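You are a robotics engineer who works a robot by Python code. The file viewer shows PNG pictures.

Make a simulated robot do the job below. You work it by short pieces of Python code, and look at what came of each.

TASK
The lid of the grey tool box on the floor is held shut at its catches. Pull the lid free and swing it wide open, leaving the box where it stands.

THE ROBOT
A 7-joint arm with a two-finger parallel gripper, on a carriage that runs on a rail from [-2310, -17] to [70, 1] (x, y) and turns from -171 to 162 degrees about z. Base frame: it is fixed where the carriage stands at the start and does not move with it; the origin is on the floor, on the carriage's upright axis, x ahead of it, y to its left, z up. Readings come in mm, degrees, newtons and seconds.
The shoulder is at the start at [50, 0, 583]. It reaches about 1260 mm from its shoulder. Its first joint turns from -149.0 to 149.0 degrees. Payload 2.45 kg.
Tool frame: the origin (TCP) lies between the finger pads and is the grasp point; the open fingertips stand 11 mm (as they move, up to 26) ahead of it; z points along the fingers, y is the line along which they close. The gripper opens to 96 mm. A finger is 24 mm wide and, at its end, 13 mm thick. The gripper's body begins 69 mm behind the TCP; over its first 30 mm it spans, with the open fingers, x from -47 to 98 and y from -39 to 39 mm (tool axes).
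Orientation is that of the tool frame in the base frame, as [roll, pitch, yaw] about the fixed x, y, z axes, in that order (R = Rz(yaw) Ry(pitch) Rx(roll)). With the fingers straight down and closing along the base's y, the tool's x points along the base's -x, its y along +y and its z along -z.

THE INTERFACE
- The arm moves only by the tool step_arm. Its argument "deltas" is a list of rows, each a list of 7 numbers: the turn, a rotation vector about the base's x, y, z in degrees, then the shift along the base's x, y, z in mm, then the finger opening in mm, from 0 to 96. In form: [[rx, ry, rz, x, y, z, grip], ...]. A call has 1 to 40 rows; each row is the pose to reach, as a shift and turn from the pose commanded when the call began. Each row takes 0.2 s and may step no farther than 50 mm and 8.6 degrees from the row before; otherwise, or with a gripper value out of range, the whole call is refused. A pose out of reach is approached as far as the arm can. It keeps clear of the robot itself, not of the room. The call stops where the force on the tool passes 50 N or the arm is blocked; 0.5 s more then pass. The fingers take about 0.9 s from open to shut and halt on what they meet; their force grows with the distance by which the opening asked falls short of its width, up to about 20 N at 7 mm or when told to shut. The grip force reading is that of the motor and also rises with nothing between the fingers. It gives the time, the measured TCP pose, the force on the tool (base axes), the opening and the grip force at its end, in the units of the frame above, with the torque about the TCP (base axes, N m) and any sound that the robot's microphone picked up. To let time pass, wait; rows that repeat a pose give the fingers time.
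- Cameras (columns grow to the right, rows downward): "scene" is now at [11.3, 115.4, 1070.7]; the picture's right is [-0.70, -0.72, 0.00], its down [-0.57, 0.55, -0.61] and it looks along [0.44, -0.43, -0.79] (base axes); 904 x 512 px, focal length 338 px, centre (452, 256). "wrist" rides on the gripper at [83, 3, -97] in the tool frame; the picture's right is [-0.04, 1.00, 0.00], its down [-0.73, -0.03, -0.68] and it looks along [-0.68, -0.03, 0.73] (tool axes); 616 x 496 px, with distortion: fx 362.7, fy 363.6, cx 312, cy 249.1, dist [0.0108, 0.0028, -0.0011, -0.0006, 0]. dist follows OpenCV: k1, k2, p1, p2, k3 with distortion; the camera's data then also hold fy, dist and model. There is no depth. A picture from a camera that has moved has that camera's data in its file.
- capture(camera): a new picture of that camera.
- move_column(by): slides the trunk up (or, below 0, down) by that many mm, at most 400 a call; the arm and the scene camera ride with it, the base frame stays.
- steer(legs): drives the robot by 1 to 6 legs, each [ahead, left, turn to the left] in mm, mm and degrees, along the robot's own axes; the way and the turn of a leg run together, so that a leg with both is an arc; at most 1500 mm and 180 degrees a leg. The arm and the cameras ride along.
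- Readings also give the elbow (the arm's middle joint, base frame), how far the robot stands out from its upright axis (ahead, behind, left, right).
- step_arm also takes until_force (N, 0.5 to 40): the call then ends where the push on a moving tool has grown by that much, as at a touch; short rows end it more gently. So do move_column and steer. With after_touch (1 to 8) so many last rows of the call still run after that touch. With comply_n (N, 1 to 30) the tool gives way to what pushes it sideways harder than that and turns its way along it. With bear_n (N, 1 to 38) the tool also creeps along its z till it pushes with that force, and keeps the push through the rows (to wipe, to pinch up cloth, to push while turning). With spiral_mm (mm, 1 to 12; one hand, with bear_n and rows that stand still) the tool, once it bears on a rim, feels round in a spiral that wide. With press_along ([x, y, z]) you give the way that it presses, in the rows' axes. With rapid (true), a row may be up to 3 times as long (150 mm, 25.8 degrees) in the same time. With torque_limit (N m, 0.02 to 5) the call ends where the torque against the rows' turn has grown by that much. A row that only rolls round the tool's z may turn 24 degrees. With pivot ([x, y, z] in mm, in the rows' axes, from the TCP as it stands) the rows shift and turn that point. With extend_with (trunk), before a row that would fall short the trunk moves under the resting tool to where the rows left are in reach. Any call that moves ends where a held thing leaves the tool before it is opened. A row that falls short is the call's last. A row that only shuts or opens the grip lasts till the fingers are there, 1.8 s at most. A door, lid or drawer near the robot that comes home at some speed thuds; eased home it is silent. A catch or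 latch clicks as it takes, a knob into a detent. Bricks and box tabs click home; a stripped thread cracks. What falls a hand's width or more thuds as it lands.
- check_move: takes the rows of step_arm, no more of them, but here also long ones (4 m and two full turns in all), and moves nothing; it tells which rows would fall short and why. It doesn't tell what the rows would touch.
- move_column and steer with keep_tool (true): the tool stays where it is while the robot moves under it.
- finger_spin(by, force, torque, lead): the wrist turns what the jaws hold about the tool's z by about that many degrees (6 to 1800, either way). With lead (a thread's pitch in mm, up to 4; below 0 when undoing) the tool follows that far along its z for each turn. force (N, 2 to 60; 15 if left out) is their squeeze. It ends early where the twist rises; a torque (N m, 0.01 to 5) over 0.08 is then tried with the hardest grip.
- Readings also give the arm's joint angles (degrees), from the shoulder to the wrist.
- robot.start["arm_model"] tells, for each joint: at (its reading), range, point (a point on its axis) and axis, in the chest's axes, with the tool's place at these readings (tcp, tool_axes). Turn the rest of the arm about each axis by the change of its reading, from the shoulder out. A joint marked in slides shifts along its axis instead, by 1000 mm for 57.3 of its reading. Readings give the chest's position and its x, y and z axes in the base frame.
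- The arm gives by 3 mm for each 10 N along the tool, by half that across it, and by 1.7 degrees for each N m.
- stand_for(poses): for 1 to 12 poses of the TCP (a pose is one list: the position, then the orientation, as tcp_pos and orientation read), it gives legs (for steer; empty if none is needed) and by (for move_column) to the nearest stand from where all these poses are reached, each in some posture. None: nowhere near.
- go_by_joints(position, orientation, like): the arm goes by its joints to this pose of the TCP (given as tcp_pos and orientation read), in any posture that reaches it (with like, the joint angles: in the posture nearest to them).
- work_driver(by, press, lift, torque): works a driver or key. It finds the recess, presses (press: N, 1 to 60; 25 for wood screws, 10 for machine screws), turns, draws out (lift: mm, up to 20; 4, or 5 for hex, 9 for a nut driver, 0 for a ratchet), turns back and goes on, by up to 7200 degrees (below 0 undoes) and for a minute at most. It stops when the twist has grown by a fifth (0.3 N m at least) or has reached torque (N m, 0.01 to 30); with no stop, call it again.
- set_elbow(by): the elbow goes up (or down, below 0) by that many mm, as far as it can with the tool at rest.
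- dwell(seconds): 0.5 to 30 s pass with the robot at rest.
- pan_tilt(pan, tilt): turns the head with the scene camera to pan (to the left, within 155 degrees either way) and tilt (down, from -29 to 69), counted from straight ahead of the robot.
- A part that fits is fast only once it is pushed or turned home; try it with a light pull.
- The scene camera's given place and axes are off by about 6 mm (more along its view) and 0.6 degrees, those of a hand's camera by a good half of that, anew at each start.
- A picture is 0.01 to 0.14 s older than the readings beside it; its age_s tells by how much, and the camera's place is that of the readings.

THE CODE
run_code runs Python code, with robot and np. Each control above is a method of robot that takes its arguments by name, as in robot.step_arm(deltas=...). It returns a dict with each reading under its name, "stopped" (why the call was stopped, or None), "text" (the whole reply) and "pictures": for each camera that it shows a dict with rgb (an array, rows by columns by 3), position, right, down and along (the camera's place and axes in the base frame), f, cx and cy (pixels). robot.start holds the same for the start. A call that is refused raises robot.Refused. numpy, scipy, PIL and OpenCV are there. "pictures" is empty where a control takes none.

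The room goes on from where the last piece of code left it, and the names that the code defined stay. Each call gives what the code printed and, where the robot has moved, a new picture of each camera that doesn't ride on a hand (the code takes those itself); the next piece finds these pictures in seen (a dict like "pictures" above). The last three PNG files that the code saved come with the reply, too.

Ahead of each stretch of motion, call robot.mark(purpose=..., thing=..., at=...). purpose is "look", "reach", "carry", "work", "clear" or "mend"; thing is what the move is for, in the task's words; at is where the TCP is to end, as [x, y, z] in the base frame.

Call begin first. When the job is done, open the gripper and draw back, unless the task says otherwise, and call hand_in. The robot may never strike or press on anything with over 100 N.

Request:
begin()

```text
The code runs in /workdir/runs/start0.
time_s: 0.0
tcp_pos: [709.3, 276.1, 493.9]
orientation: [-179.9, 0.0, -179.9]
contact_force: [-0.3, 0.1, -0.2]
ft_torque: [0.01, 0.0, 0.01]
grip_width: 95.8
finger_force: 0.1
joint angles: [-22.7, 100.1, 8.8, 6.4, 0.0, -100.1, 22.7]
elbow: [620.3, 239.1, 692.1]
trunk travel left (down, up): [-88.0, 622.0]
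robot x, y, heading: [-2.7, 2.1, 0.0]
stands out: [758.0, 2521.0, 345.0, 219.0]
chest position: [0.1, 0.3, 583.6]
chest axes: [[1.0, 0.0, 0.0], [0.0, 1.0, 0.0], [0.0, 0.0, 1.0]]
head pan, tilt: [-44.2, 52.3]
at 0 s; pictures: scene
```

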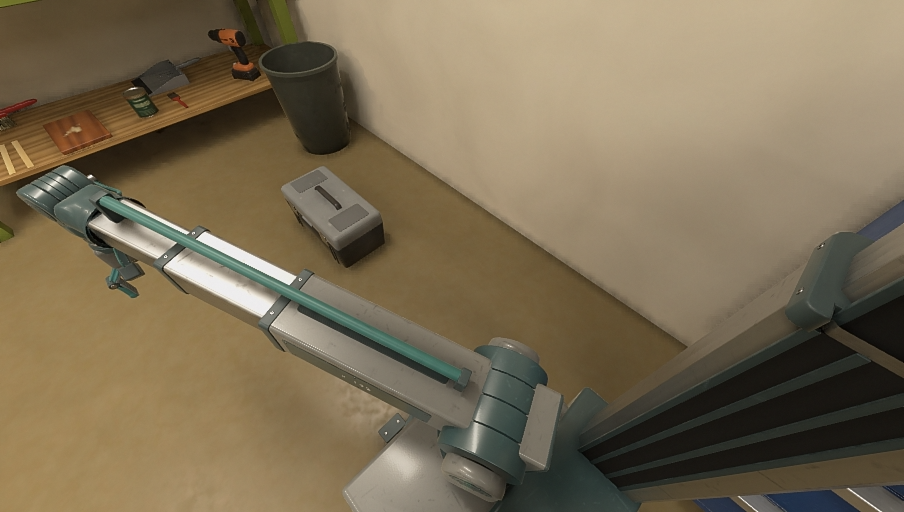

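```python
from PIL import Image
import cv2, os
print(os.getcwd())
s=robot.start
for k,v in s.items():
    if k!='pictures': print(k,v)
p=s['pictures']['scene']
print({k:v for k,v in p.items() if k!='rgb'})
def crop(p,box,z,name):
    im=Image.fromarray(p['rgb']).crop(box)
    im=im.resize((im.width*z,im.height*z),Image.BICUBIC); im.save(name)
crop(p,(265,150,405,280),7,'crop.png')
w=robot.capture(camera='wrist')
pw=w['pictures']['wrist']
print({k:v for k,v in pw.items() if k!='rgb'})
Image.fromarray(pw['rgb']).save('w.png')
```

```text
/workdir/runs/start0
stopped None
text time_s: 0.0
tcp_pos: [709.3, 276.1, 493.9]
orientation: [-179.9, 0.0, -179.9]
contact_force: [-0.3, 0.1, -0.2]
ft_torque: [0.01, 0.0, 0.01]
grip_width: 95.8
finger_force: 0.1
joint angles: [-22.7, 100.1, 8.8, 6.4, 0.0, -100.1, 22.7]
elbow: [620.3, 239.1, 692.1]
trunk travel left (down, up): [-88.0, 622.0]
robot x, y, heading: [-2.7, 2.1, 0.0]
stands out: [758.0, 2521.0, 345.0, 219.0]
chest position: [0.1, 0.3, 583.6]
chest axes: [[1.0, 0.0, 0.0], [0.0, 1.0, 0.0], [0.0, 0.0, 1.0]]
head pan, tilt: [-44.2, 52.3]
time_s 0.0
tcp_pos [709.3, 276.1, 493.9]
orientation [-179.9, 0.0, -179.9]
contact_force [-0.3, 0.1, -0.2]
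ft_torque [0.01, 0.0, 0.01]
grip_width 95.8
finger_force 0.1
joint angles [-22.7, 100.1, 8.8, 6.4, 0.0, -100.1, 22.7]
elbow [620.3, 239.1, 692.1]
trunk travel left (down, up) [-88.0, 622.0]
robot x, y, heading [-2.7, 2.1, 0.0]
stands out [758.0, 2521.0, 345.0, 219.0]
chest position [0.1, 0.3, 583.6]
chest axes [[1.0, 0.0, 0.0], [0.0, 1.0, 0.0], [0.0, 0.0, 1.0]]
head pan, tilt [-44.2, 52.3]
arm_model {'at': [-22.68, 100.12, 8.84, 6.41, 0.0, -100.11, 22.68], 'range': [[-147.0, 147.0], [38.0, 138.0], [0.0, 17.0], [0.0, 17.0], [-164.0, 164.0], [-115.0, 115.0], [-172.0, 172.0]], 'point': [[50.0, 0.0, -130.0], [50.0, 0.0, 0.0], [499.0, 187.6, 86.8], [618.8, 237.7, 110.0], [618.8, 237.7, 110.0], [709.7, 275.7, 127.6], [709.7, 275.7, 62.6]], 'axis': [[0.0, 0.0, -1.0], [0.3856, -0.9227, 0.0], [0.9083, 0.3796, 0.1756], [0.9083, 0.3796, 0.1756], [0.9083, 0.3796, 0.1756], [0.3856, -0.9227, 0.0001], [0.0001, 0.0, -1.0]], 'slides': [False, False, True, True, False, False, False], 'tcp': [709.7, 275.7, -89.0], 'tool_axes': [[-1.0, 0.0, -0.0001], [0.0, 1.0, 0.0], [0.0001, 0.0, -1.0]]}
{'position': array([  11.3,  115.4, 1070.7]), 'right': array([-0.6965, -0.7175,  0.    ]), 'down': array([-0.5674,  0.5508, -0.6121]), 'along': array([ 0.4392, -0.4263, -0.7908]), 'f': 337.8, 'cx': 452.0, 'cy': 256.0, 'age_s': 0.024}
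{'position': array([626.8, 278. , 592. ]), 'right': array([ 3.920e-02,  9.992e-01, -3.000e-04]), 'down': array([ 0.7341, -0.0285,  0.6783]), 'along': array([ 0.6778, -0.0268, -0.7347]), 'f': 362.7, 'cx': 312.0, 'cy': 249.1, 'fy': 363.6, 'dist': array([ 0.0108,  0.0028, -0.0011, -0.0006,  0.    ]), 'model': 'radial', 'age_s': 0.046}
at 0 s; pictures: crop.png, w.png
```

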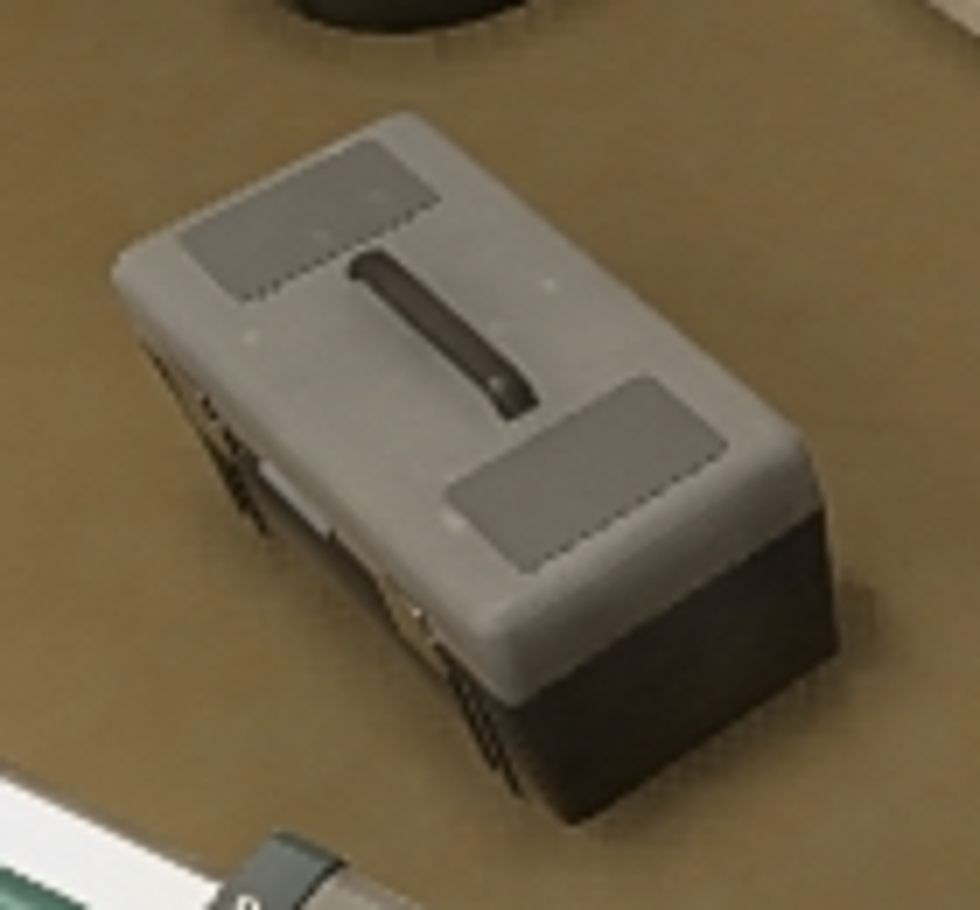

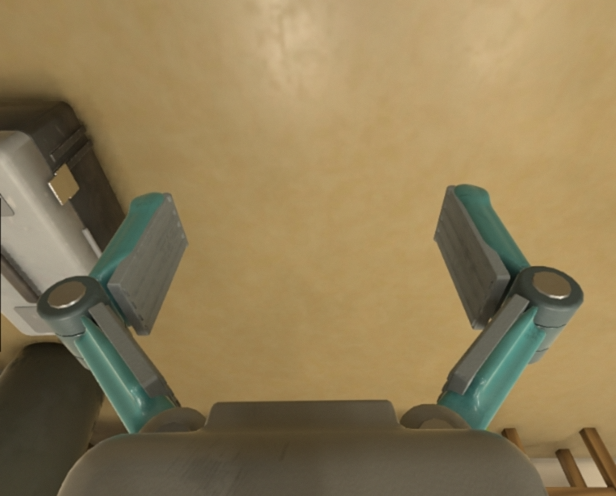

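```python
from scipy.spatial.transform import Rotation as Rot
np.set_printoptions(precision=2,suppress=True)
def ray(p,u,v):
    if 'dist' in p:
        K=np.array([[p['f'],0,p['cx']],[0,p['fy'],p['cy']],[0,0,1]])
        x,y=cv2.undistortPoints(np.array([[[u,v]]],float),K,np.array(p['dist'])).ravel()
    else:
        x,y=(u-p['cx'])/p['f'],(v-p['cy'])/p['f']
    d=p['right']*x+p['down']*y+p['along']
    return d/np.linalg.norm(d)
def onz(p,u,v,z):
    d=ray(p,u,v); return p['position']+d*(z-p['position'][2])/d[2]
def proj(p,X):
    X=np.atleast_2d(np.array(X,float))-p['position']
    c=np.stack([X@p['right'],X@p['down'],X@p['along']],1)
    if 'dist' in p:
        K=np.array([[p['f'],0,p['cx']],[0,p['fy'],p['cy']],[0,0,1]])
        return cv2.projectPoints(c,np.zeros(3),np.zeros(3),K,np.array(p['dist']))[0].reshape(-1,2)
    return np.stack([c[:,0]/c[:,2]*p['f']+p['cx'],c[:,1]/c[:,2]*p['f']+p['cy']],1)
def tri(obs):
    A=np.zeros((3,3));b=np.zeros(3)
    for p,u,v in obs:
        d=ray(p,u,v);M=np.eye(3)-np.outer(d,d);A+=M;b+=M@p['position']
    X=np.linalg.solve(A,b)
    return X,[np.linalg.norm(np.cross(X-p['position'],ray(p,u,v))) for p,u,v in obs]
p0=p; pw0=pw
c=lambda a,b:(265+a/7,150+b/7)
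for n,q in dict(fl_near=(575,826),bk_near=(838,655),fr_far=(262,535)).items():
    print(n,onz(p0,*c(*q),0))
for z in (120,140,160,180,200):
    print(z,[onz(p0,*c(*q),z) for q in [(515,708),(825,508),(495,630),(800,435),(405,112),(115,265)]])
im=Image.fromarray(pw0['rgb']).crop((0,80,160,360)).rotate(180).resize((640,1120),Image.BICUBIC); im.save('crop.png')
# averaged scene picture
ims=[robot.capture(camera='scene')['pictures']['scene']['rgb'].astype(float) for i in range(6)]
av=np.mean(ims,0)
a=(255*(av/255)**0.6).astype(np.uint8)
Image.fromarray(a).crop((275,180,365,275)).resize((900,950),Image.LANCZOS).save('crop2.png')
print('wall',onz(p0,360,123,0),onz(p0,686,345,0),'bin',onz(p0,325,153,0))
```

```text
fl_near [ 848.37 -127.08    0.  ]
bk_near [ 845.82 -307.77    0.  ]
fr_far [1169.22 -112.36    0.  ]
120 [array([ 839.5 , -119.59,  120.  ]), array([ 841.81, -319.37,  120.  ]), array([ 892.16, -140.92,  120.  ]), array([ 897.13, -343.51,  120.  ]), array([1308.72, -337.06,  120.  ]), array([1301.11, -134.07,  120.  ])]
140 [array([ 822.07, -114.65,  140.  ]), array([ 824.34, -310.22,  140.  ]), array([ 873.63, -135.53,  140.  ]), array([ 878.5 , -333.85,  140.  ]), array([1281.43, -327.54,  140.  ]), array([1273.98, -128.82,  140.  ])]
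160 [array([ 804.65, -109.71,  160.  ]), array([ 806.87, -301.08,  160.  ]), array([ 855.1 , -130.14,  160.  ]), array([ 859.86, -324.2 ,  160.  ]), array([1254.13, -318.02,  160.  ]), array([1246.84, -123.57,  160.  ])]
180 [array([ 787.23, -104.76,  180.  ]), array([ 789.4 , -291.93,  180.  ]), array([ 836.56, -124.74,  180.  ]), array([ 841.23, -314.55,  180.  ]), array([1226.84, -308.5 ,  180.  ]), array([1219.71, -118.33,  180.  ])]
200 [array([769.81, -99.82, 200.  ]), array([ 771.93, -282.79,  200.  ]), array([ 818.03, -119.35,  200.  ]), array([ 822.59, -304.89,  200.  ]), array([1199.55, -298.99,  200.  ]), array([1192.57, -113.08,  200.  ])]
wall [1671.08 -756.57    0.  ] [-205.49 -759.77    0.  ] bin [1560.33 -459.67    0.  ]
at 0 s; pictures: crop.png, crop2.png
```

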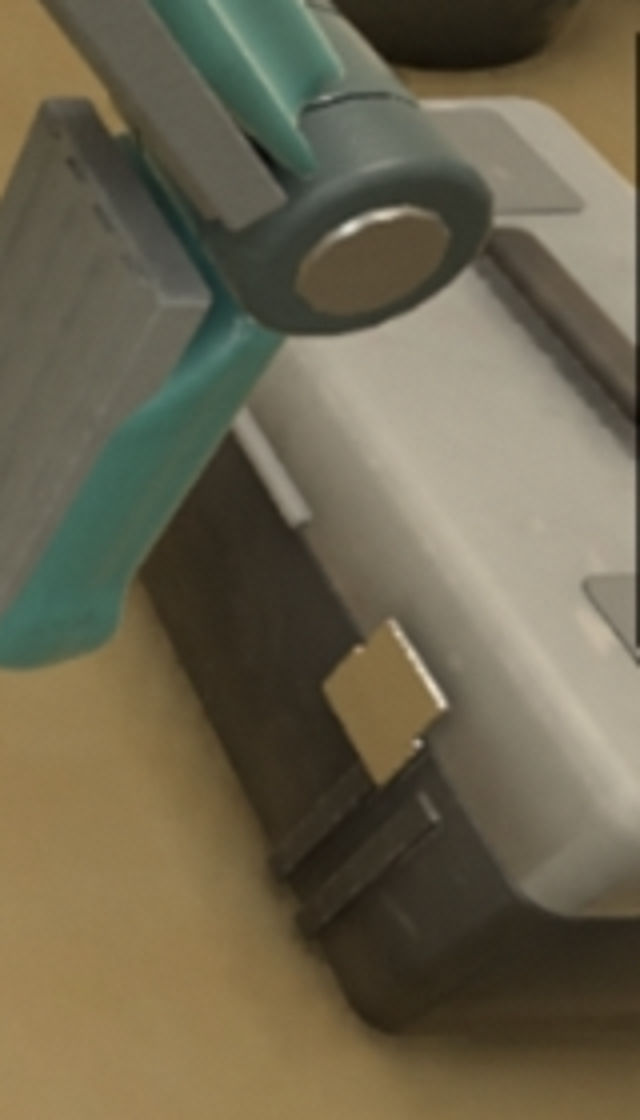

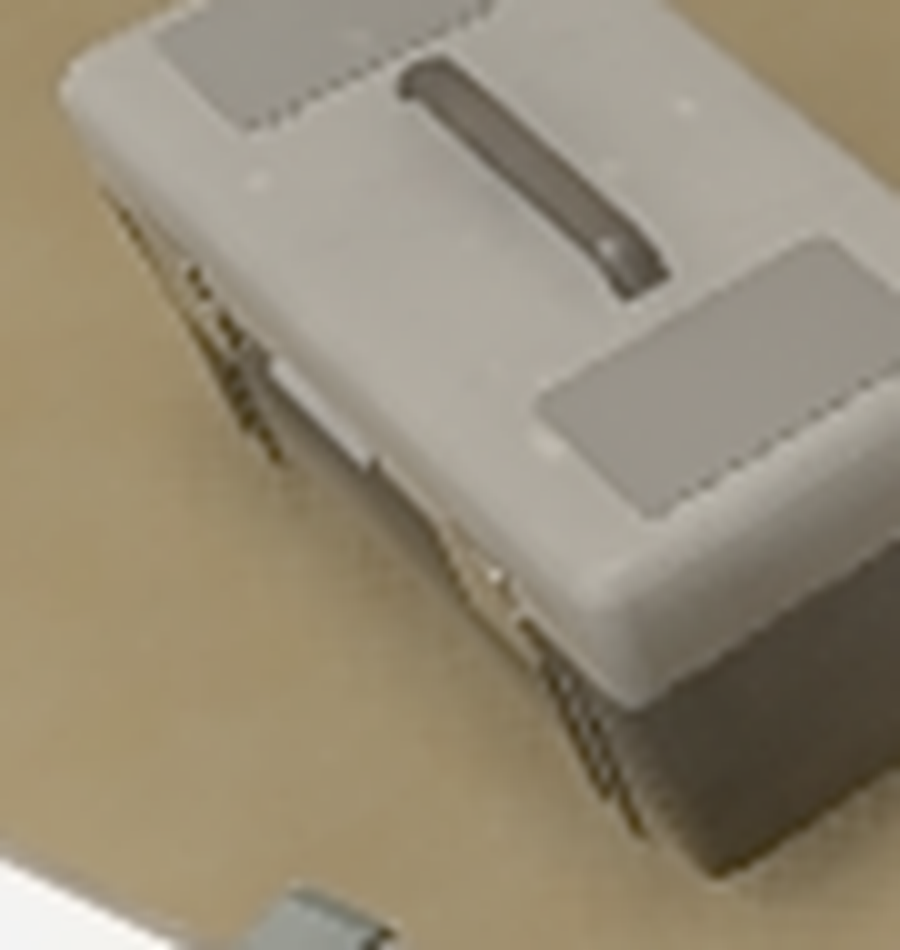

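```python
cw=lambda a,b:(160-a/4-0.5,360-b/4-0.5)
c2=lambda a,b:(275+a/10-0.5,180+b/10-0.5)
c1=lambda a,b:(265+a/7-0.5,150+b/7-0.5)
pts=dict(
 panel_near_frontfar=(cw(584,578),c2(535,405)),
 panel_far_backnear=(cw(583,207),c1(441,198)),
 panel_far_backfar=(cw(497,110),c1(375,138)),
 lip_near_out=(cw(292,525),c2(363,466)),
 seam_corner=(cw(535,905),c2(632,710)),
 floor_corner=(cw(375,1030),c2(715,880)),
 catch_top_near=(cw(445,705),c2(495,575)),
 handle_far_top=(cw(510,232),c2(432,68)),
)
for n,(a,b) in pts.items():
    print(n,*tri([(pw0,*a),(p0,*b)]))
```

```text
panel_near_frontfar [ 925.66 -152.53  186.78] [np.float64(4.196565610984666), np.float64(4.196565610984582)]
panel_far_backnear [1131.87 -277.5   184.97] [np.float64(5.151735797820183), np.float64(5.1517357978204625)]
panel_far_backfar [1204.33 -278.3   186.64] [np.float64(5.09737666229904), np.float64(5.097376662299114)]
lip_near_out [ 992.31 -103.99  138.17] [np.float64(5.120407729223045), np.float64(5.12040772922303)]
seam_corner [ 833.06 -114.98  128.66] [np.float64(3.0329665142864513), np.float64(3.032966514286537)]
floor_corner [ 834.28 -118.01   18.51] [np.float64(4.451597129374582), np.float64(4.451597129374588)]
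catch_top_near [ 897.33 -107.14  152.89] [np.float64(4.550693309045953), np.float64(4.550693309045773)]
handle_far_top [1098.06 -217.36  198.75] [np.float64(4.079939331788716), np.float64(4.079939331788545)]
at 0 s; pictures: none, as the robot has not moved
```

```python
M=robot.start['arm_model']
def fk(q,chest=np.array([0,0,583.6]),allp=False):
    R=np.eye(3);t=np.zeros(3);P=[]
    for i in range(7):
        a=np.array(M['axis'][i]);a=a/np.linalg.norm(a);pt=np.array(M['point'][i]);d=q[i]-M['at'][i]
        if M['slides'][i]: Ri=np.eye(3);ti=a*d*1000/57.3
        else: Ri=Rot.from_rotvec(a*np.radians(d)).as_matrix();ti=pt-Ri@pt
        t=R@ti+t;R=R@Ri;P.append(R@pt+t+chest)
    out=R@np.array(M['tcp'])+t+chest, R@np.array(M['tool_axes']).T
    return out+(P,) if allp else out
from scipy.optimize import least_squares
def ik(pos,R,q0,chest):
    def full(x): return np.array([x[0],x[1],x[2]/2,x[2]/2,x[3],x[4],x[5]])
    def res(x):
        p_,R_=fk(full(x),chest); return np.r_[p_-pos,Rot.from_matrix(R_@R.T).as_rotvec()*300]
    x0=[q0[0],q0[1],q0[2]+q0[3],*q0[4:]]
    return full(least_squares(res,x0).x)
Rx=lambda a:Rot.from_euler('x',a,degrees=True).as_matrix()
Ry=lambda a:Rot.from_euler('y',a,degrees=True).as_matrix()
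Rz=lambda a:Rot.from_euler('z',a,degrees=True).as_matrix()
Rdown=np.diag([-1.,1,-1])
H=np.array([1028,-318,128.])
q0=robot.start['joint angles']
for chest in (np.array([70,0,583.6]),np.array([70,0,500.]),):
  print('chest',chest)
  for pitch in (25,35):
    print('handle pitch',pitch); q=q0
    for a in (0,30,60,90,110):
        P=H+Rx(a)@(np.array([1000,-217,212])-H); q=ik(P,Rx(a)@Ry(-pitch)@Rdown,q,chest); print(a,P,q)
  for sx in (-1,1):
    print('lip',sx); q=q0
    Rl=np.array([[sx,0,0],[0,0,sx],[0,-1,0]],float).T
    for a in (0,30,60,90,110):
        P=H+Rx(a)@(np.array([1025,-88,135])-H); q=ik(P,Rx(a)@Rl,q,chest); print(a,P,q)
```

```text
chest [ 70.    0.  583.6]
handle pitch 25
0 [1000. -217.  212.] [ 15.39  77.9   10.78  10.78   7.97 -53.96 -18.71]
30 [1000.   -272.53  251.25] [ 25.18  79.45  12.21  12.21  38.68 -70.72 -28.74]
60 [1000.   -340.25  257.47] [ 32.91  76.36  14.51  14.51  62.77 -87.86 -27.95]
90 [1000. -402.  229.] [  37.19   70.29   16.94   16.94   85.83 -101.47  -20.13]
110 [1000.   -431.48  194.18] [  38.     65.48   18.33   18.33  102.28 -107.62  -12.03]
handle pitch 35
0 [1000. -217.  212.] [ 16.02  76.13  10.02  10.02  13.43 -42.98 -23.14]
30 [1000.   -272.53  251.25] [ 25.55  77.96  11.36  11.36  44.73 -61.22 -32.39]
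60 [1000.   -340.25  257.47] [ 33.16  75.27  13.56  13.56  67.68 -78.86 -29.61]
90 [1000. -402.  229.] [ 37.48  69.58  15.93  15.93  89.14 -92.32 -20.44]
110 [1000.   -431.48  194.18] [ 38.36  64.97  17.29  17.29 104.16 -98.27 -11.97]
lip -1
0 [1025.  -88.  135.] [ -8.09  63.87  15.99  15.99 -86.42 -97.26  26.37]
30 [1025.   -122.31  249.06] [ -4.12  76.    13.61  13.61 -59.92 -86.53  14.18]
60 [1025.   -209.06  330.69] [  6.35  85.9   12.97  12.97 -30.02 -83.27  -3.45]
90 [1025. -325.  358.] [ 19.75  89.47  14.37  14.37   0.   -89.46 -19.75]
110 [1025.   -403.24  341.74] [ 27.81  87.86  16.15  16.15  17.75 -97.14 -27.03]
lip 1
0 [1025.  -88.  135.] [  -8.09   63.86   15.99   15.99  -86.42  -97.26 -153.63]
30 [1025.   -122.31  249.06] [  -4.12   76.     13.61   13.61  -59.92  -86.53 -165.82]
60 [1025.   -209.06  330.69] [   6.35   85.9    12.97   12.97  -30.02  -83.27 -183.45]
90 [1025. -325.  358.] [  19.76   89.47   14.37   14.37    0.    -89.46 -199.75]
110 [1025.   -403.24  341.74] [  27.81   87.86   16.15   16.15   17.75  -97.14 -207.03]
chest [ 70.   0. 500.]
handle pitch 25
0 [1000. -217.  212.] [ 15.39  83.6   10.39  10.39   7.47 -59.61 -17.8 ]
30 [1000.   -272.53  251.25] [ 25.18  84.84  11.88  11.88  37.65 -74.95 -25.25]
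60 [1000.   -340.25  257.47] [ 32.91  81.26  14.04  14.04  62.69 -90.11 -23.59]
90 [1000. -402.  229.] [  37.19   74.69   16.22   16.22   86.74 -101.75  -15.65]
110 [1000.   -431.48  194.18] [  38.     69.56   17.41   17.41  103.51 -106.71   -7.86]
handle pitch 35
0 [1000. -217.  212.] [ 16.02  82.     9.57   9.57  12.16 -48.7  -21.33]
30 [1000.   -272.53  251.25] [ 25.55  83.53  10.97  10.97  42.79 -65.24 -28.08]
60 [1000.   -340.25  257.47] [ 33.16  80.33  13.06  13.06  66.84 -80.82 -24.87]
90 [1000. -402.  229.] [ 37.48  74.12  15.18  15.18  89.32 -92.38 -15.9 ]
110 [1000.   -431.48  194.18] [ 38.36  69.18  16.36  16.36 104.71 -97.22  -7.86]
lip -1
0 [1025.  -88.  135.] [ -8.09  68.24  15.02  15.02 -86.98 -97.51  21.97]
30 [1025.   -122.31  249.06] [ -4.12  81.07  13.13  13.13 -59.75 -89.08   9.79]
60 [1025.   -209.06  330.69] [  6.35  91.15  12.91  12.91 -29.82 -87.82  -6.08]
90 [1025. -325.  358.] [ 19.75  94.44  14.45  14.45   0.   -94.43 -19.75]
110 [1025.   -403.24  341.74] [  27.81   92.54   16.16   16.16   17.99 -101.59  -25.57]
lip 1
0 [1025.  -88.  135.] [  -8.09   68.24   15.02   15.02  -86.98  -97.51 -158.03]
30 [1025.   -122.31  249.06] [  -4.12   81.07   13.13   13.13  -59.75  -89.08 -170.21]
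60 [1025.   -209.06  330.69] [   6.36   91.15   12.91   12.91  -29.82  -87.82 -186.08]
90 [1025. -325.  358.] [  19.76   94.44   14.45   14.45    0.    -94.43 -199.75]
110 [1025.   -403.24  341.74] [  27.81   92.54   16.16   16.16   17.99 -101.59 -205.57]
at 0 s; pictures: none, as the robot has not moved
```

```python
def Rof(r): return Rot.from_euler('xyz',r['orientation'],degrees=True).as_matrix()
def show(r):
    print({k:r.get(k) for k in ('stopped','time_s','tcp_pos','orientation','contact_force','ft_torque','grip_width','finger_force','joint angles')})
    for l in r['text'].split('\n'):
        if any(w in l.lower() for w in ('sound','heard','click','thud','mean','short','stop')): print('  >>',l)
Rlip=Rx(-90)@Rdown
robot.mark(purpose='reach',thing='lid of the grey tool box (front lip)',at=[1025,-88,134])
r=robot.steer(legs=[[68,0,0]]); print(r['text'])
ps1=robot.capture(camera='scene')['pictures']['scene']
pw1=robot.capture(camera='wrist')['pictures']['wrist']
Pa=np.array(r['tcp_pos']);Ra=Rof(r)
Pb=np.array([1025,-20,134.])
rv=Rot.from_matrix(Rlip@Ra.T).as_rotvec(degrees=True)
# quadratic bezier that ends heading toward the box front
Pc=np.array([1010,110,150.])
bez=lambda s:(1-s)**2*Pa+2*s*(1-s)*Pc+s*s*Pb
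rows=[[*(rv*s),*(bez(s)-Pa),96-62*min(1,s/0.6)] for s in np.linspace(0,1,21)[1:]]
print(np.max(np.linalg.norm(np.diff(np.array([[0]*7]+rows)[:,3:6],axis=0),axis=1)))
print(robot.check_move(deltas=rows)['text'])
```

```text
time_s: 1.2
tcp_pos: [776.8, 276.6, 494.5]
orientation: [-179.9, 0.0, -179.9]
contact_force: [0.8, -0.3, 0.4]
ft_torque: [0.01, 0.0, -0.01]
grip_width: 95.8
finger_force: 0.1
joint angles: [-22.7, 100.1, 8.8, 6.4, 0.0, -100.1, 22.7]
elbow: [686.8, 239.5, 692.1]
trunk travel left (down, up): [-88.0, 622.0]
robot x, y, heading: [64.2, 2.2, 0.1]
stands out: [758.0, 2588.0, 345.0, 219.0]
chest position: [68.2, 0.5, 583.2]
chest axes: [[1.0, 0.0, 0.0001], [0.0, 1.0, 0.0], [-0.0001, 0.0, 1.0]]
head pan, tilt: [-44.2, 52.3]
43.86440321106058
every row is in reach
at 1 s; pictures: scene
```

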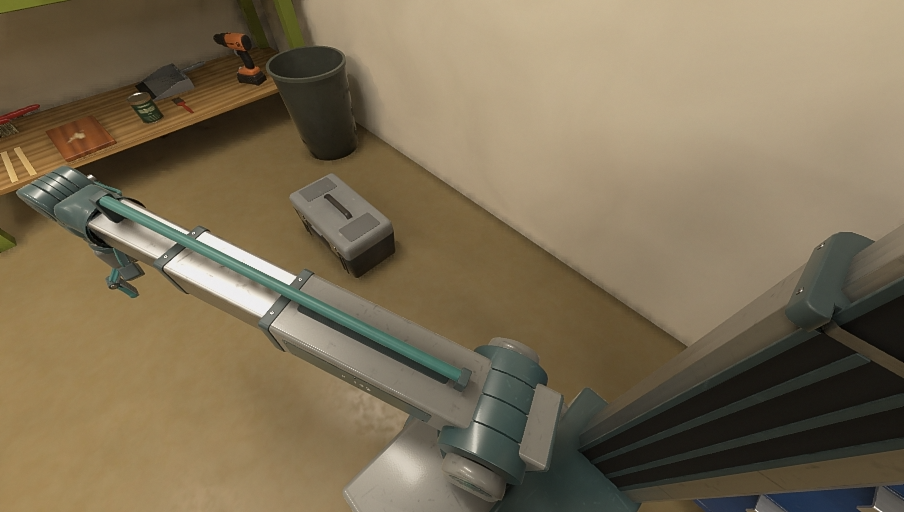

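```python
cmdP=Pa.copy();cmdR=Ra.copy()
def go(poses,**kw):
    """poses: list of (P,R,grip) absolute; relative to tracked commanded pose"""
    global cmdP,cmdR,last
    rows=[[*Rot.from_matrix(R@cmdR.T).as_rotvec(degrees=True),*(np.array(P)-cmdP),g] for P,R,g in poses]
    r=robot.step_arm(deltas=[[float(x) for x in row] for row in rows],**kw)
    if r['stopped'] is None and not kw.get('comply_n'):
        cmdP=np.array(poses[-1][0],float);cmdR=poses[-1][1]
    else:
        cmdP=np.array(r['tcp_pos']);cmdR=Rof(r)
    last=r;show(r);return r
def wpic(name=None,z=2,n=1):
    p=robot.capture(camera='wrist')['pictures']['wrist']
    if n>1:
        p=dict(p);p['rgb']=np.mean([p['rgb']]+[robot.capture(camera='wrist')['pictures']['wrist']['rgb'] for i in range(n-1)],0).round().astype(np.uint8)
    if name: Image.fromarray(p['rgb']).resize((616*z,496*z),Image.BICUBIC).save(name)
    return p
path=lambda s:(bez(s),Rot.from_rotvec(rv*s,degrees=True).as_matrix()@Ra,96-62*min(1,s/0.6))
r=go([path(s) for s in np.linspace(0,0.6,13)[1:]])
pw2=wpic('w.png',n=3)
print(cmdP)
```

```text
{'stopped': None, 'time_s': 4.0, 'tcp_pos': [979.0, 90.5, 199.1], 'orientation': [-126.2, 0.1, 179.7], 'contact_force': [-0.1, 0.5, 0.0], 'ft_torque': [0.0, 0.0, 0.0], 'grip_width': 34.0, 'finger_force': 0.0, 'joint angles': [-17.0, 74.1, 14.8, 12.5, -50.6, -93.9, 23.1]}
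[978.09  89.86 199.36]
at 4 s; pictures: scene, w.png
```

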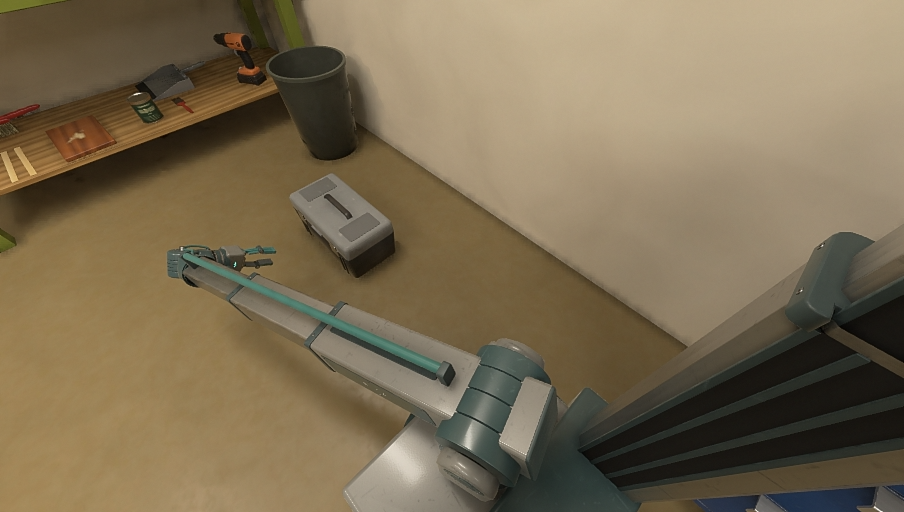

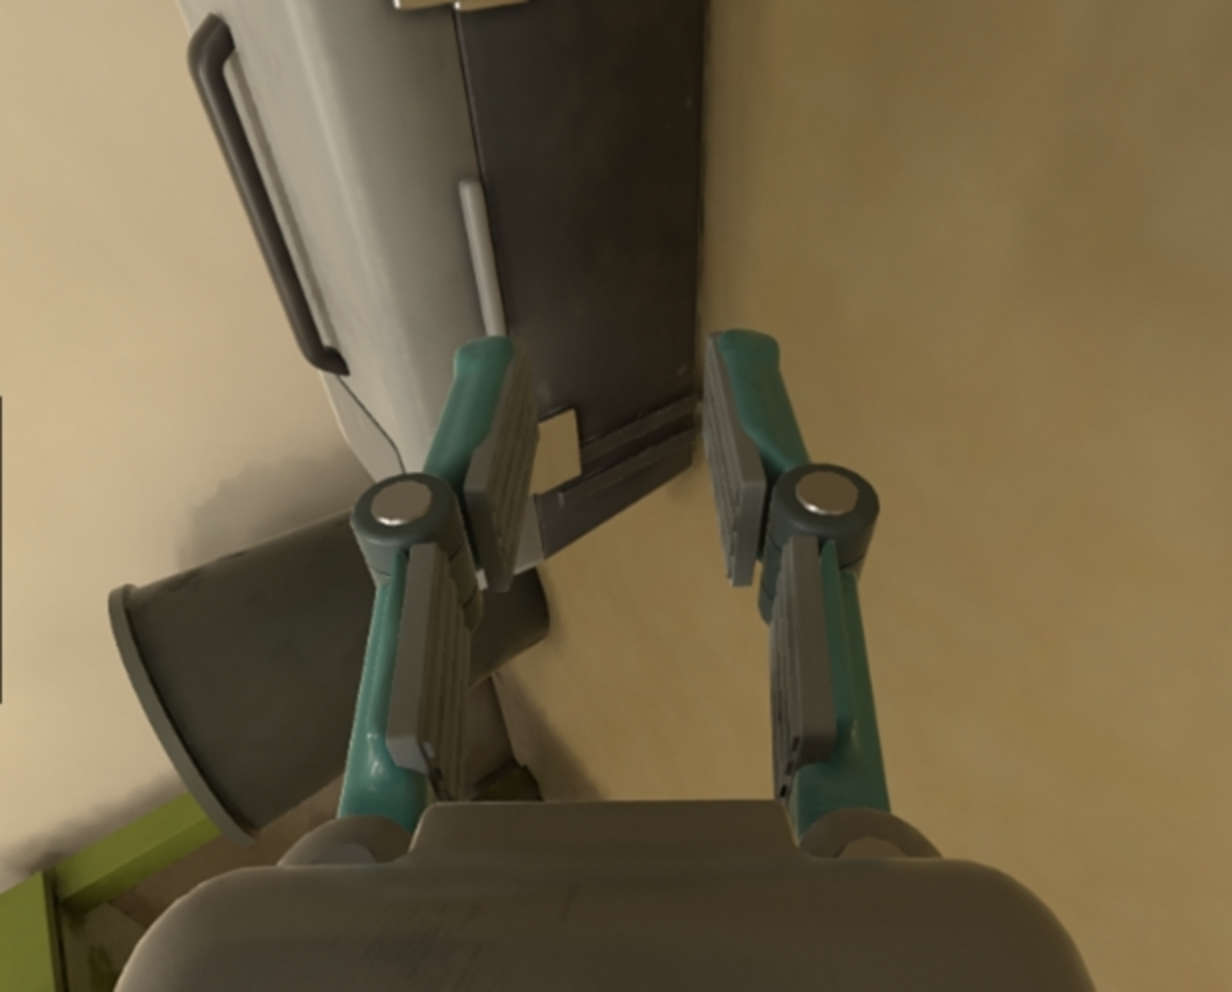

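```python
from PIL import ImageDraw
def zoom(p,box,z,name,gamma=0.8,pts=None,step=10):
    a=(255*(p['rgb']/255.)**gamma).astype(np.uint8)
    im=Image.fromarray(a).crop(box).resize(((box[2]-box[0])*z,(box[3]-box[1])*z),Image.BICUBIC)
    d=ImageDraw.Draw(im)
    for u in range(-(-box[0]//step)*step,box[2],step):
        x=(u-box[0]+.5)*z; d.line([(x,0),(x,8)],fill='red'); d.text((x+2,8),str(u),fill='yellow')
    for v in range(-(-box[1]//step)*step,box[3],step):
        y=(v-box[1]+.5)*z; d.line([(0,y),(8,y)],fill='red'); d.text((10,y-5),str(v),fill='yellow')
    if pts is not None:
        for u,v in proj(p,pts):
            x=(u-box[0]+.5)*z;y=(v-box[1]+.5)*z; d.ellipse([x-2,y-2,x+2,y+2],fill='red')
    im.save(name)
    return lambda a,b:(box[0]+a/z-.5,box[1]+b/z-.5)
z2=zoom(pw2,(200,70,290,190),9,'a.png')
z1=zoom(pw1,(0,90,130,250),7,'b.png')
z0=zoom(pw0,(30,150,130,280),8,'c.png')
```

```text
at 4 s; pictures: a.png, b.png, c.png
```

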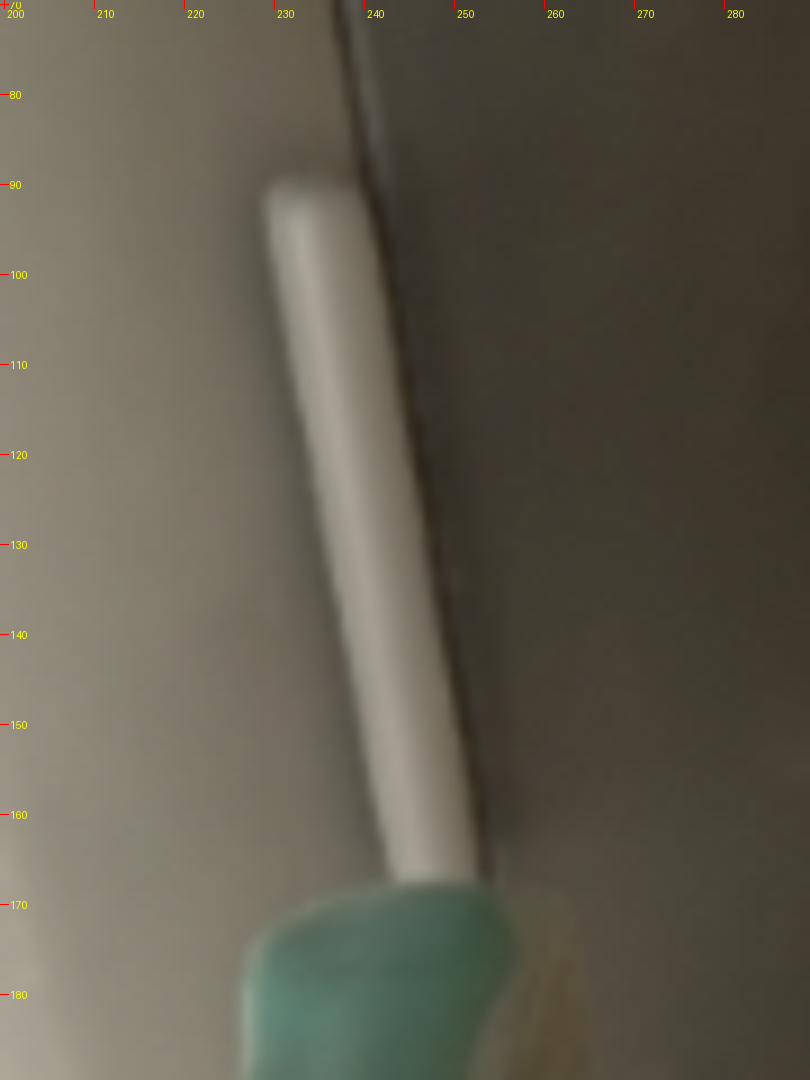

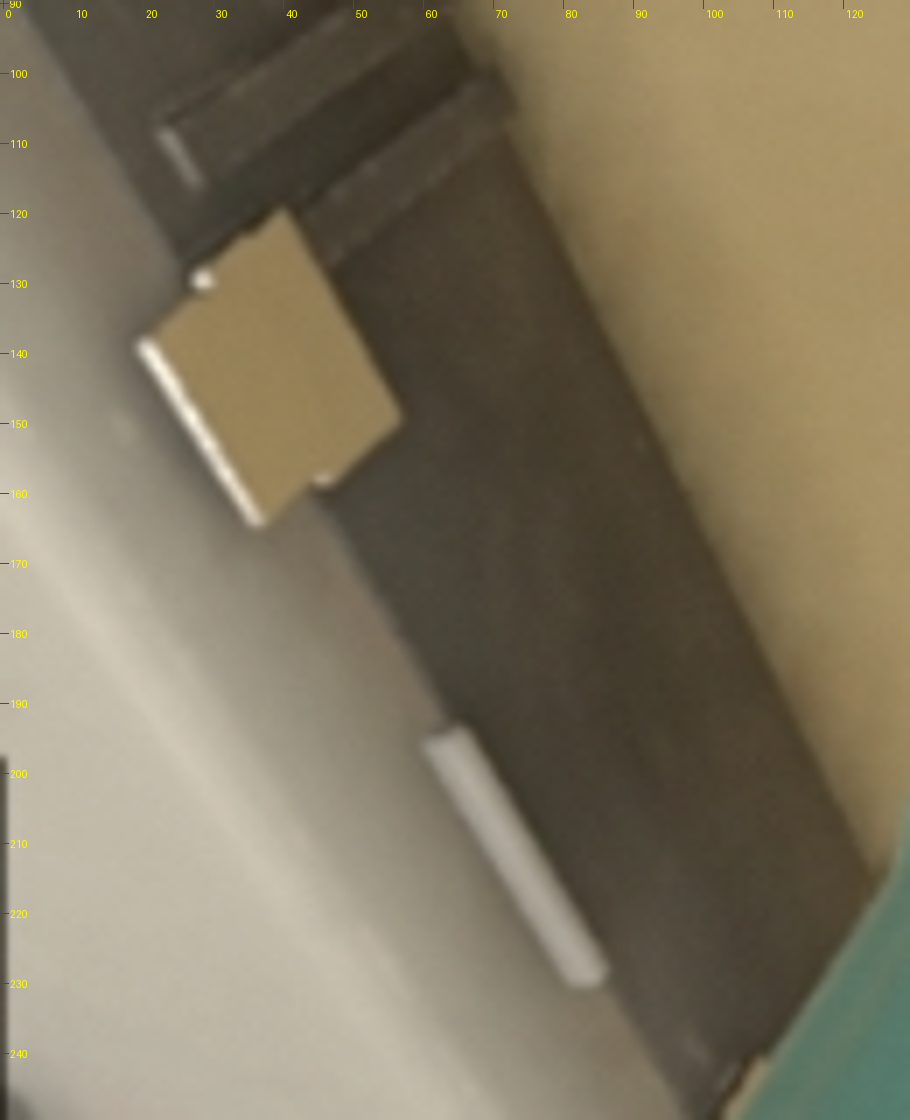

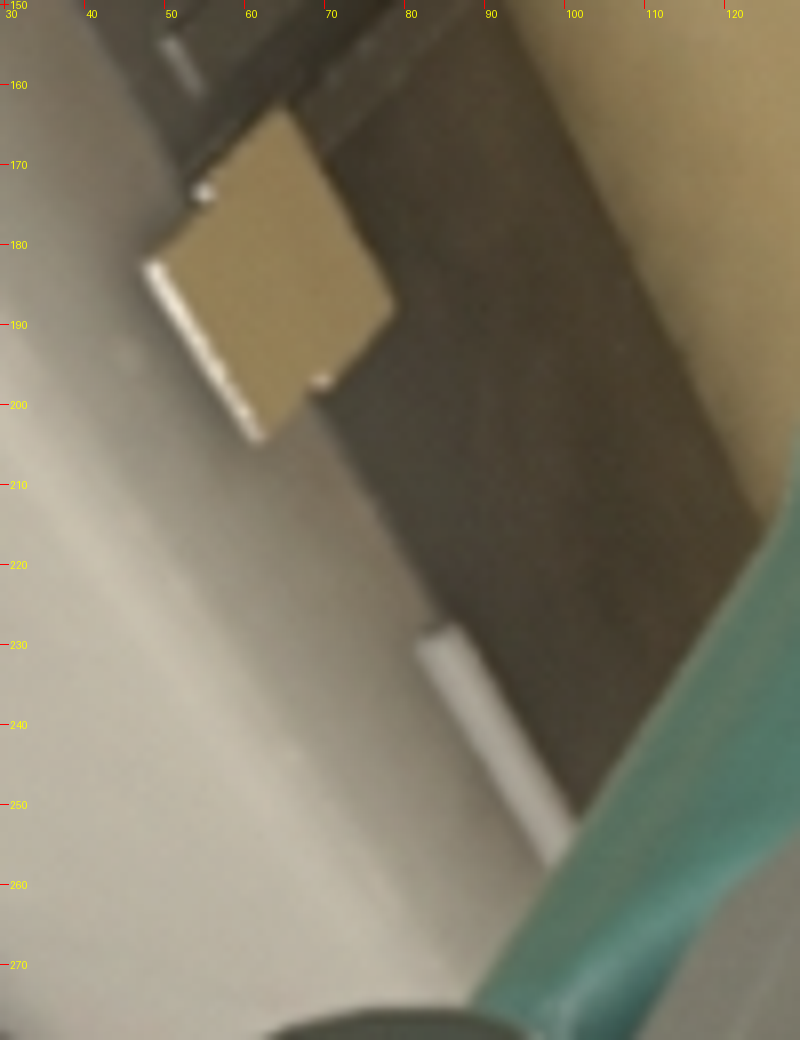

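```python
h=lambda a,b:(a/2-.5,b/2-.5)
print('lip near outer top',*tri([(pw0,*z0(452,628)),(pw1,*z1(462,730)),(pw2,*z2(308,198))]))
print('lip near inner top',*tri([(pw0,*z0(416,645)),(pw1,*z1(424,742)),(pw2,*z2(266,185))]))
print('catch top far',*tri([(pw0,*z0(260,440)),(pw1,*z1(260,523)),(pw2,*h(399,9))]))
print('catch pin far',*tri([(pw0,*z0(321,381)),(pw1,*z1(323,480)),(pw2,*h(458,8))]))
print('catch bot far',*tri([(pw0,*z0(397,308)),(pw1,*z1(402,417)),(pw2,*h(527,1))]))
for z in (131,134,137):
    print(z,[onz(pw1,*z1(*q),z) for q in [(462,730),(424,742),(606,975),(570,987)]])
def ony(p,u,v,y):
    d=ray(p,u,v); return p['position']+d*(y-p['position'][1])/d[1]
for q in [(215,18),(188,55),(225,70),(305,355),(345,375),(322,343)]:
    print(q,ony(pw2,*h(*q),-212))
print('floor line',[onz(pw2,*h(*q),0) for q in [(706,20),(703,200),(698,380)]])
print(pw2['position'])
```

```text
lip near outer top [ 992.51 -104.1   131.39] [np.float64(2.179164507046437), np.float64(2.2068210190812922), np.float64(2.6913655535640113)]
lip near inner top [ 994.63 -112.68  132.11] [np.float64(1.4699261273164623), np.float64(1.8886236208681144), np.float64(1.4248792680117903)]
catch top far [ 936.2  -109.38  142.63] [np.float64(1.3998145908000772), np.float64(1.972322569843844), np.float64(1.4274042614684146)]
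catch pin far [ 938.54 -110.06  120.73] [np.float64(1.3452509992913757), np.float64(1.7626231324496253), np.float64(1.6744600235357512)]
catch bot far [ 939.39 -108.54   93.56] [np.float64(1.2616709624352487), np.float64(2.2246167111806923), np.float64(2.0158381685454554)]
131 [array([ 991.09, -101.7 ,  131.  ]), array([ 993.83, -111.33,  131.  ]), array([1058.87, -102.52,  131.  ]), array([1062.12, -112.51,  131.  ])]
134 [array([989.16, -99.21, 134.  ]), array([ 991.88, -108.77,  134.  ]), array([1056.49, -100.02,  134.  ]), array([1059.72, -109.94,  134.  ])]
137 [array([987.22, -96.71, 137.  ]), array([ 989.92, -106.2 ,  137.  ]), array([1054.11,  -97.51,  137.  ]), array([1057.32, -107.38,  137.  ])]
(215, 18) [ 946.3  -212.    181.39]
(188, 55) [ 956.97 -212.    196.43]
(225, 70) [ 964.06 -212.    184.87]
(305, 355) [1096.06 -212.    197.55]
(345, 375) [1115.38 -212.    181.45]
(322, 343) [1092.74 -212.    187.09]
floor line [array([ 960.48, -118.31,   -0.  ]), array([1038.27, -116.96,    0.  ]), array([1147.81, -116.98,    0.  ])]
[895.3 170.3 252.7]
at 4 s; pictures: none, as the robot has not moved
```

```python
dEnd=np.array([1026,-55,127.5])-Pb
poses=[]
for s in np.linspace(0.6,1,9)[1:]:
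    P,R,g=path(s); poses.append((P+dEnd*(s-0.6)/0.4,R,30))
r=go(poses)
pw3=wpic('w.png',n=3)
```

```text
{'stopped': None, 'time_s': 6.1, 'tcp_pos': [1026.6, -55.8, 127.5], 'orientation': [-90.3, 0.1, 179.8], 'contact_force': [0.4, 0.4, -1.1], 'ft_torque': [0.0, 0.0, -0.01], 'grip_width': 29.9, 'finger_force': 0.0, 'joint angles': [-10.0, 63.8, 17.1, 15.6, -85.2, -98.9, 26.7]}
at 6 s; pictures: scene, w.png
```

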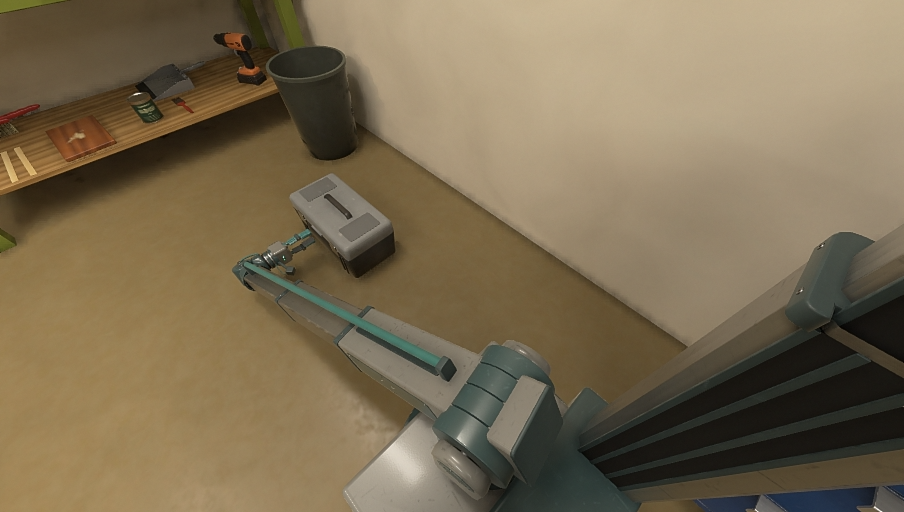

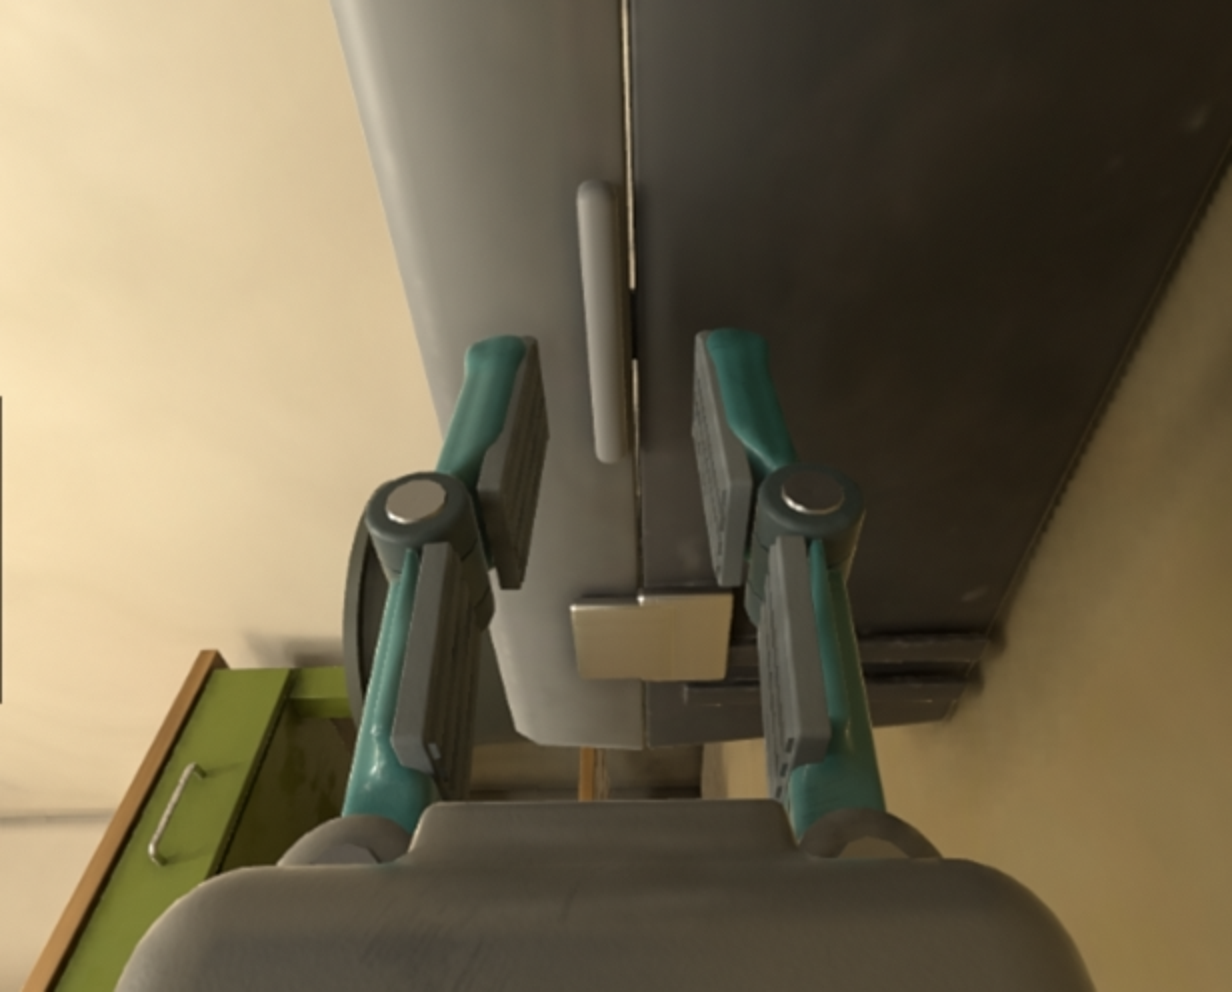

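```python
z3=zoom(pw3,(255,80,365,240),7,'a.png')
print('lip near end',*tri([(pw2,*z2(325,195)),(pw3,*h(594,196)),(pw1,*z1(465,728))]))
for q in [(577,200),(612,200),(595,452),(624,452),(594,181),(609,463)]:
    print(q,ony(pw3,*h(*q),-106))
print('seam',[ony(pw3,*h(*q),-114) for q in [(625,20),(632,280),(640,560),(644,745)]])
print('far catch bottom near',*tri([(pw2,*h(574,409)),(pw3,*h(732,595))]))
print('far catch bottom far',*tri([(pw2,*h(581,473)),(pw3,*h(723,679))]))
print('far seam corner',*tri([(pw2,*h(545,557)),(pw3,*h(644,748))]))
print('floor line',[onz(pw3,*h(*q),0) for q in [(1228,160),(1110,400),(1010,610)]])
# finger tips in the tool frame
R=Rof(last);P=np.array(last['tcp_pos'])
def ontool(p,u,v,ax,val):
    o=R.T@(p['position']-P);d=R.T@ray(p,u,v);return o+d*(val-o[ax])/d[ax]
for q in [(535,338),(698,333)]: print(q,[ontool(pw3,*h(*q),0,x) for x in (8,10,12)])
for q in [(549,432),(692,428)]: print(q,[ontool(pw3,*h(*q),0,-x) for x in (8,10,12)])
ims=[robot.capture(camera='scene')['pictures']['scene'] for i in range(5)]
ps3=dict(ims[0]);ps3['rgb']=np.mean([i['rgb'] for i in ims],0).astype(np.uint8)
zs=zoom(ps3,(280,165,405,285),8,'b.png',gamma=0.65)
```

```text
lip near end [ 993.33 -100.93  131.54] [np.float64(1.1566792036653128), np.float64(1.926690174077691), np.float64(2.616283653328654)]
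(577, 200) [ 997.83 -106.    135.4 ]
(612, 200) [ 998.14 -106.    128.48]
(595, 452) [1061.62 -106.    136.37]
(624, 452) [1061.98 -106.    128.9 ]
(594, 181) [ 994.37 -106.    131.78]
(609, 463) [1065.47 -106.    132.98]
seam [array([ 969.76, -114.  ,  124.62]), array([1018.95, -114.  ,  125.16]), array([1111.82, -114.  ,  126.02]), array([1225.64, -114.  ,  127.59])]
far catch bottom near [1116.45 -102.48   98.31] [np.float64(0.10497478662030843), np.float64(0.10497478662045938)]
far catch bottom far [1159.12 -101.11   99.17] [np.float64(0.016035494939129962), np.float64(0.016035494939013118)]
far seam corner [1213.18 -105.93  127.51] [np.float64(0.03894441398746731), np.float64(0.03894441398755937)]
floor line [array([1001.35, -119.49,    0.  ]), array([1061.01, -118.79,   -0.  ]), array([1146.44, -116.93,    0.  ])]
(535, 338) [array([  8.  , -17.68,  33.49]), array([ 10.  , -17.11,  30.03]), array([ 12.  , -16.55,  26.58])]
(698, 333) [array([ 8.  , 15.01, 33.12]), array([10.  , 14.69, 29.67]), array([12.  , 14.38, 26.23])]
(549, 432) [array([ -8.  , -15.9 ,  23.42]), array([-10.  , -16.32,  26.04]), array([-12.  , -16.75,  28.67])]
(692, 428) [array([-8.  , 13.48, 23.17]), array([-10.  ,  13.71,  25.79]), array([-12.  ,  13.93,  28.41])]
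at 6 s; pictures: a.png, b.png
```

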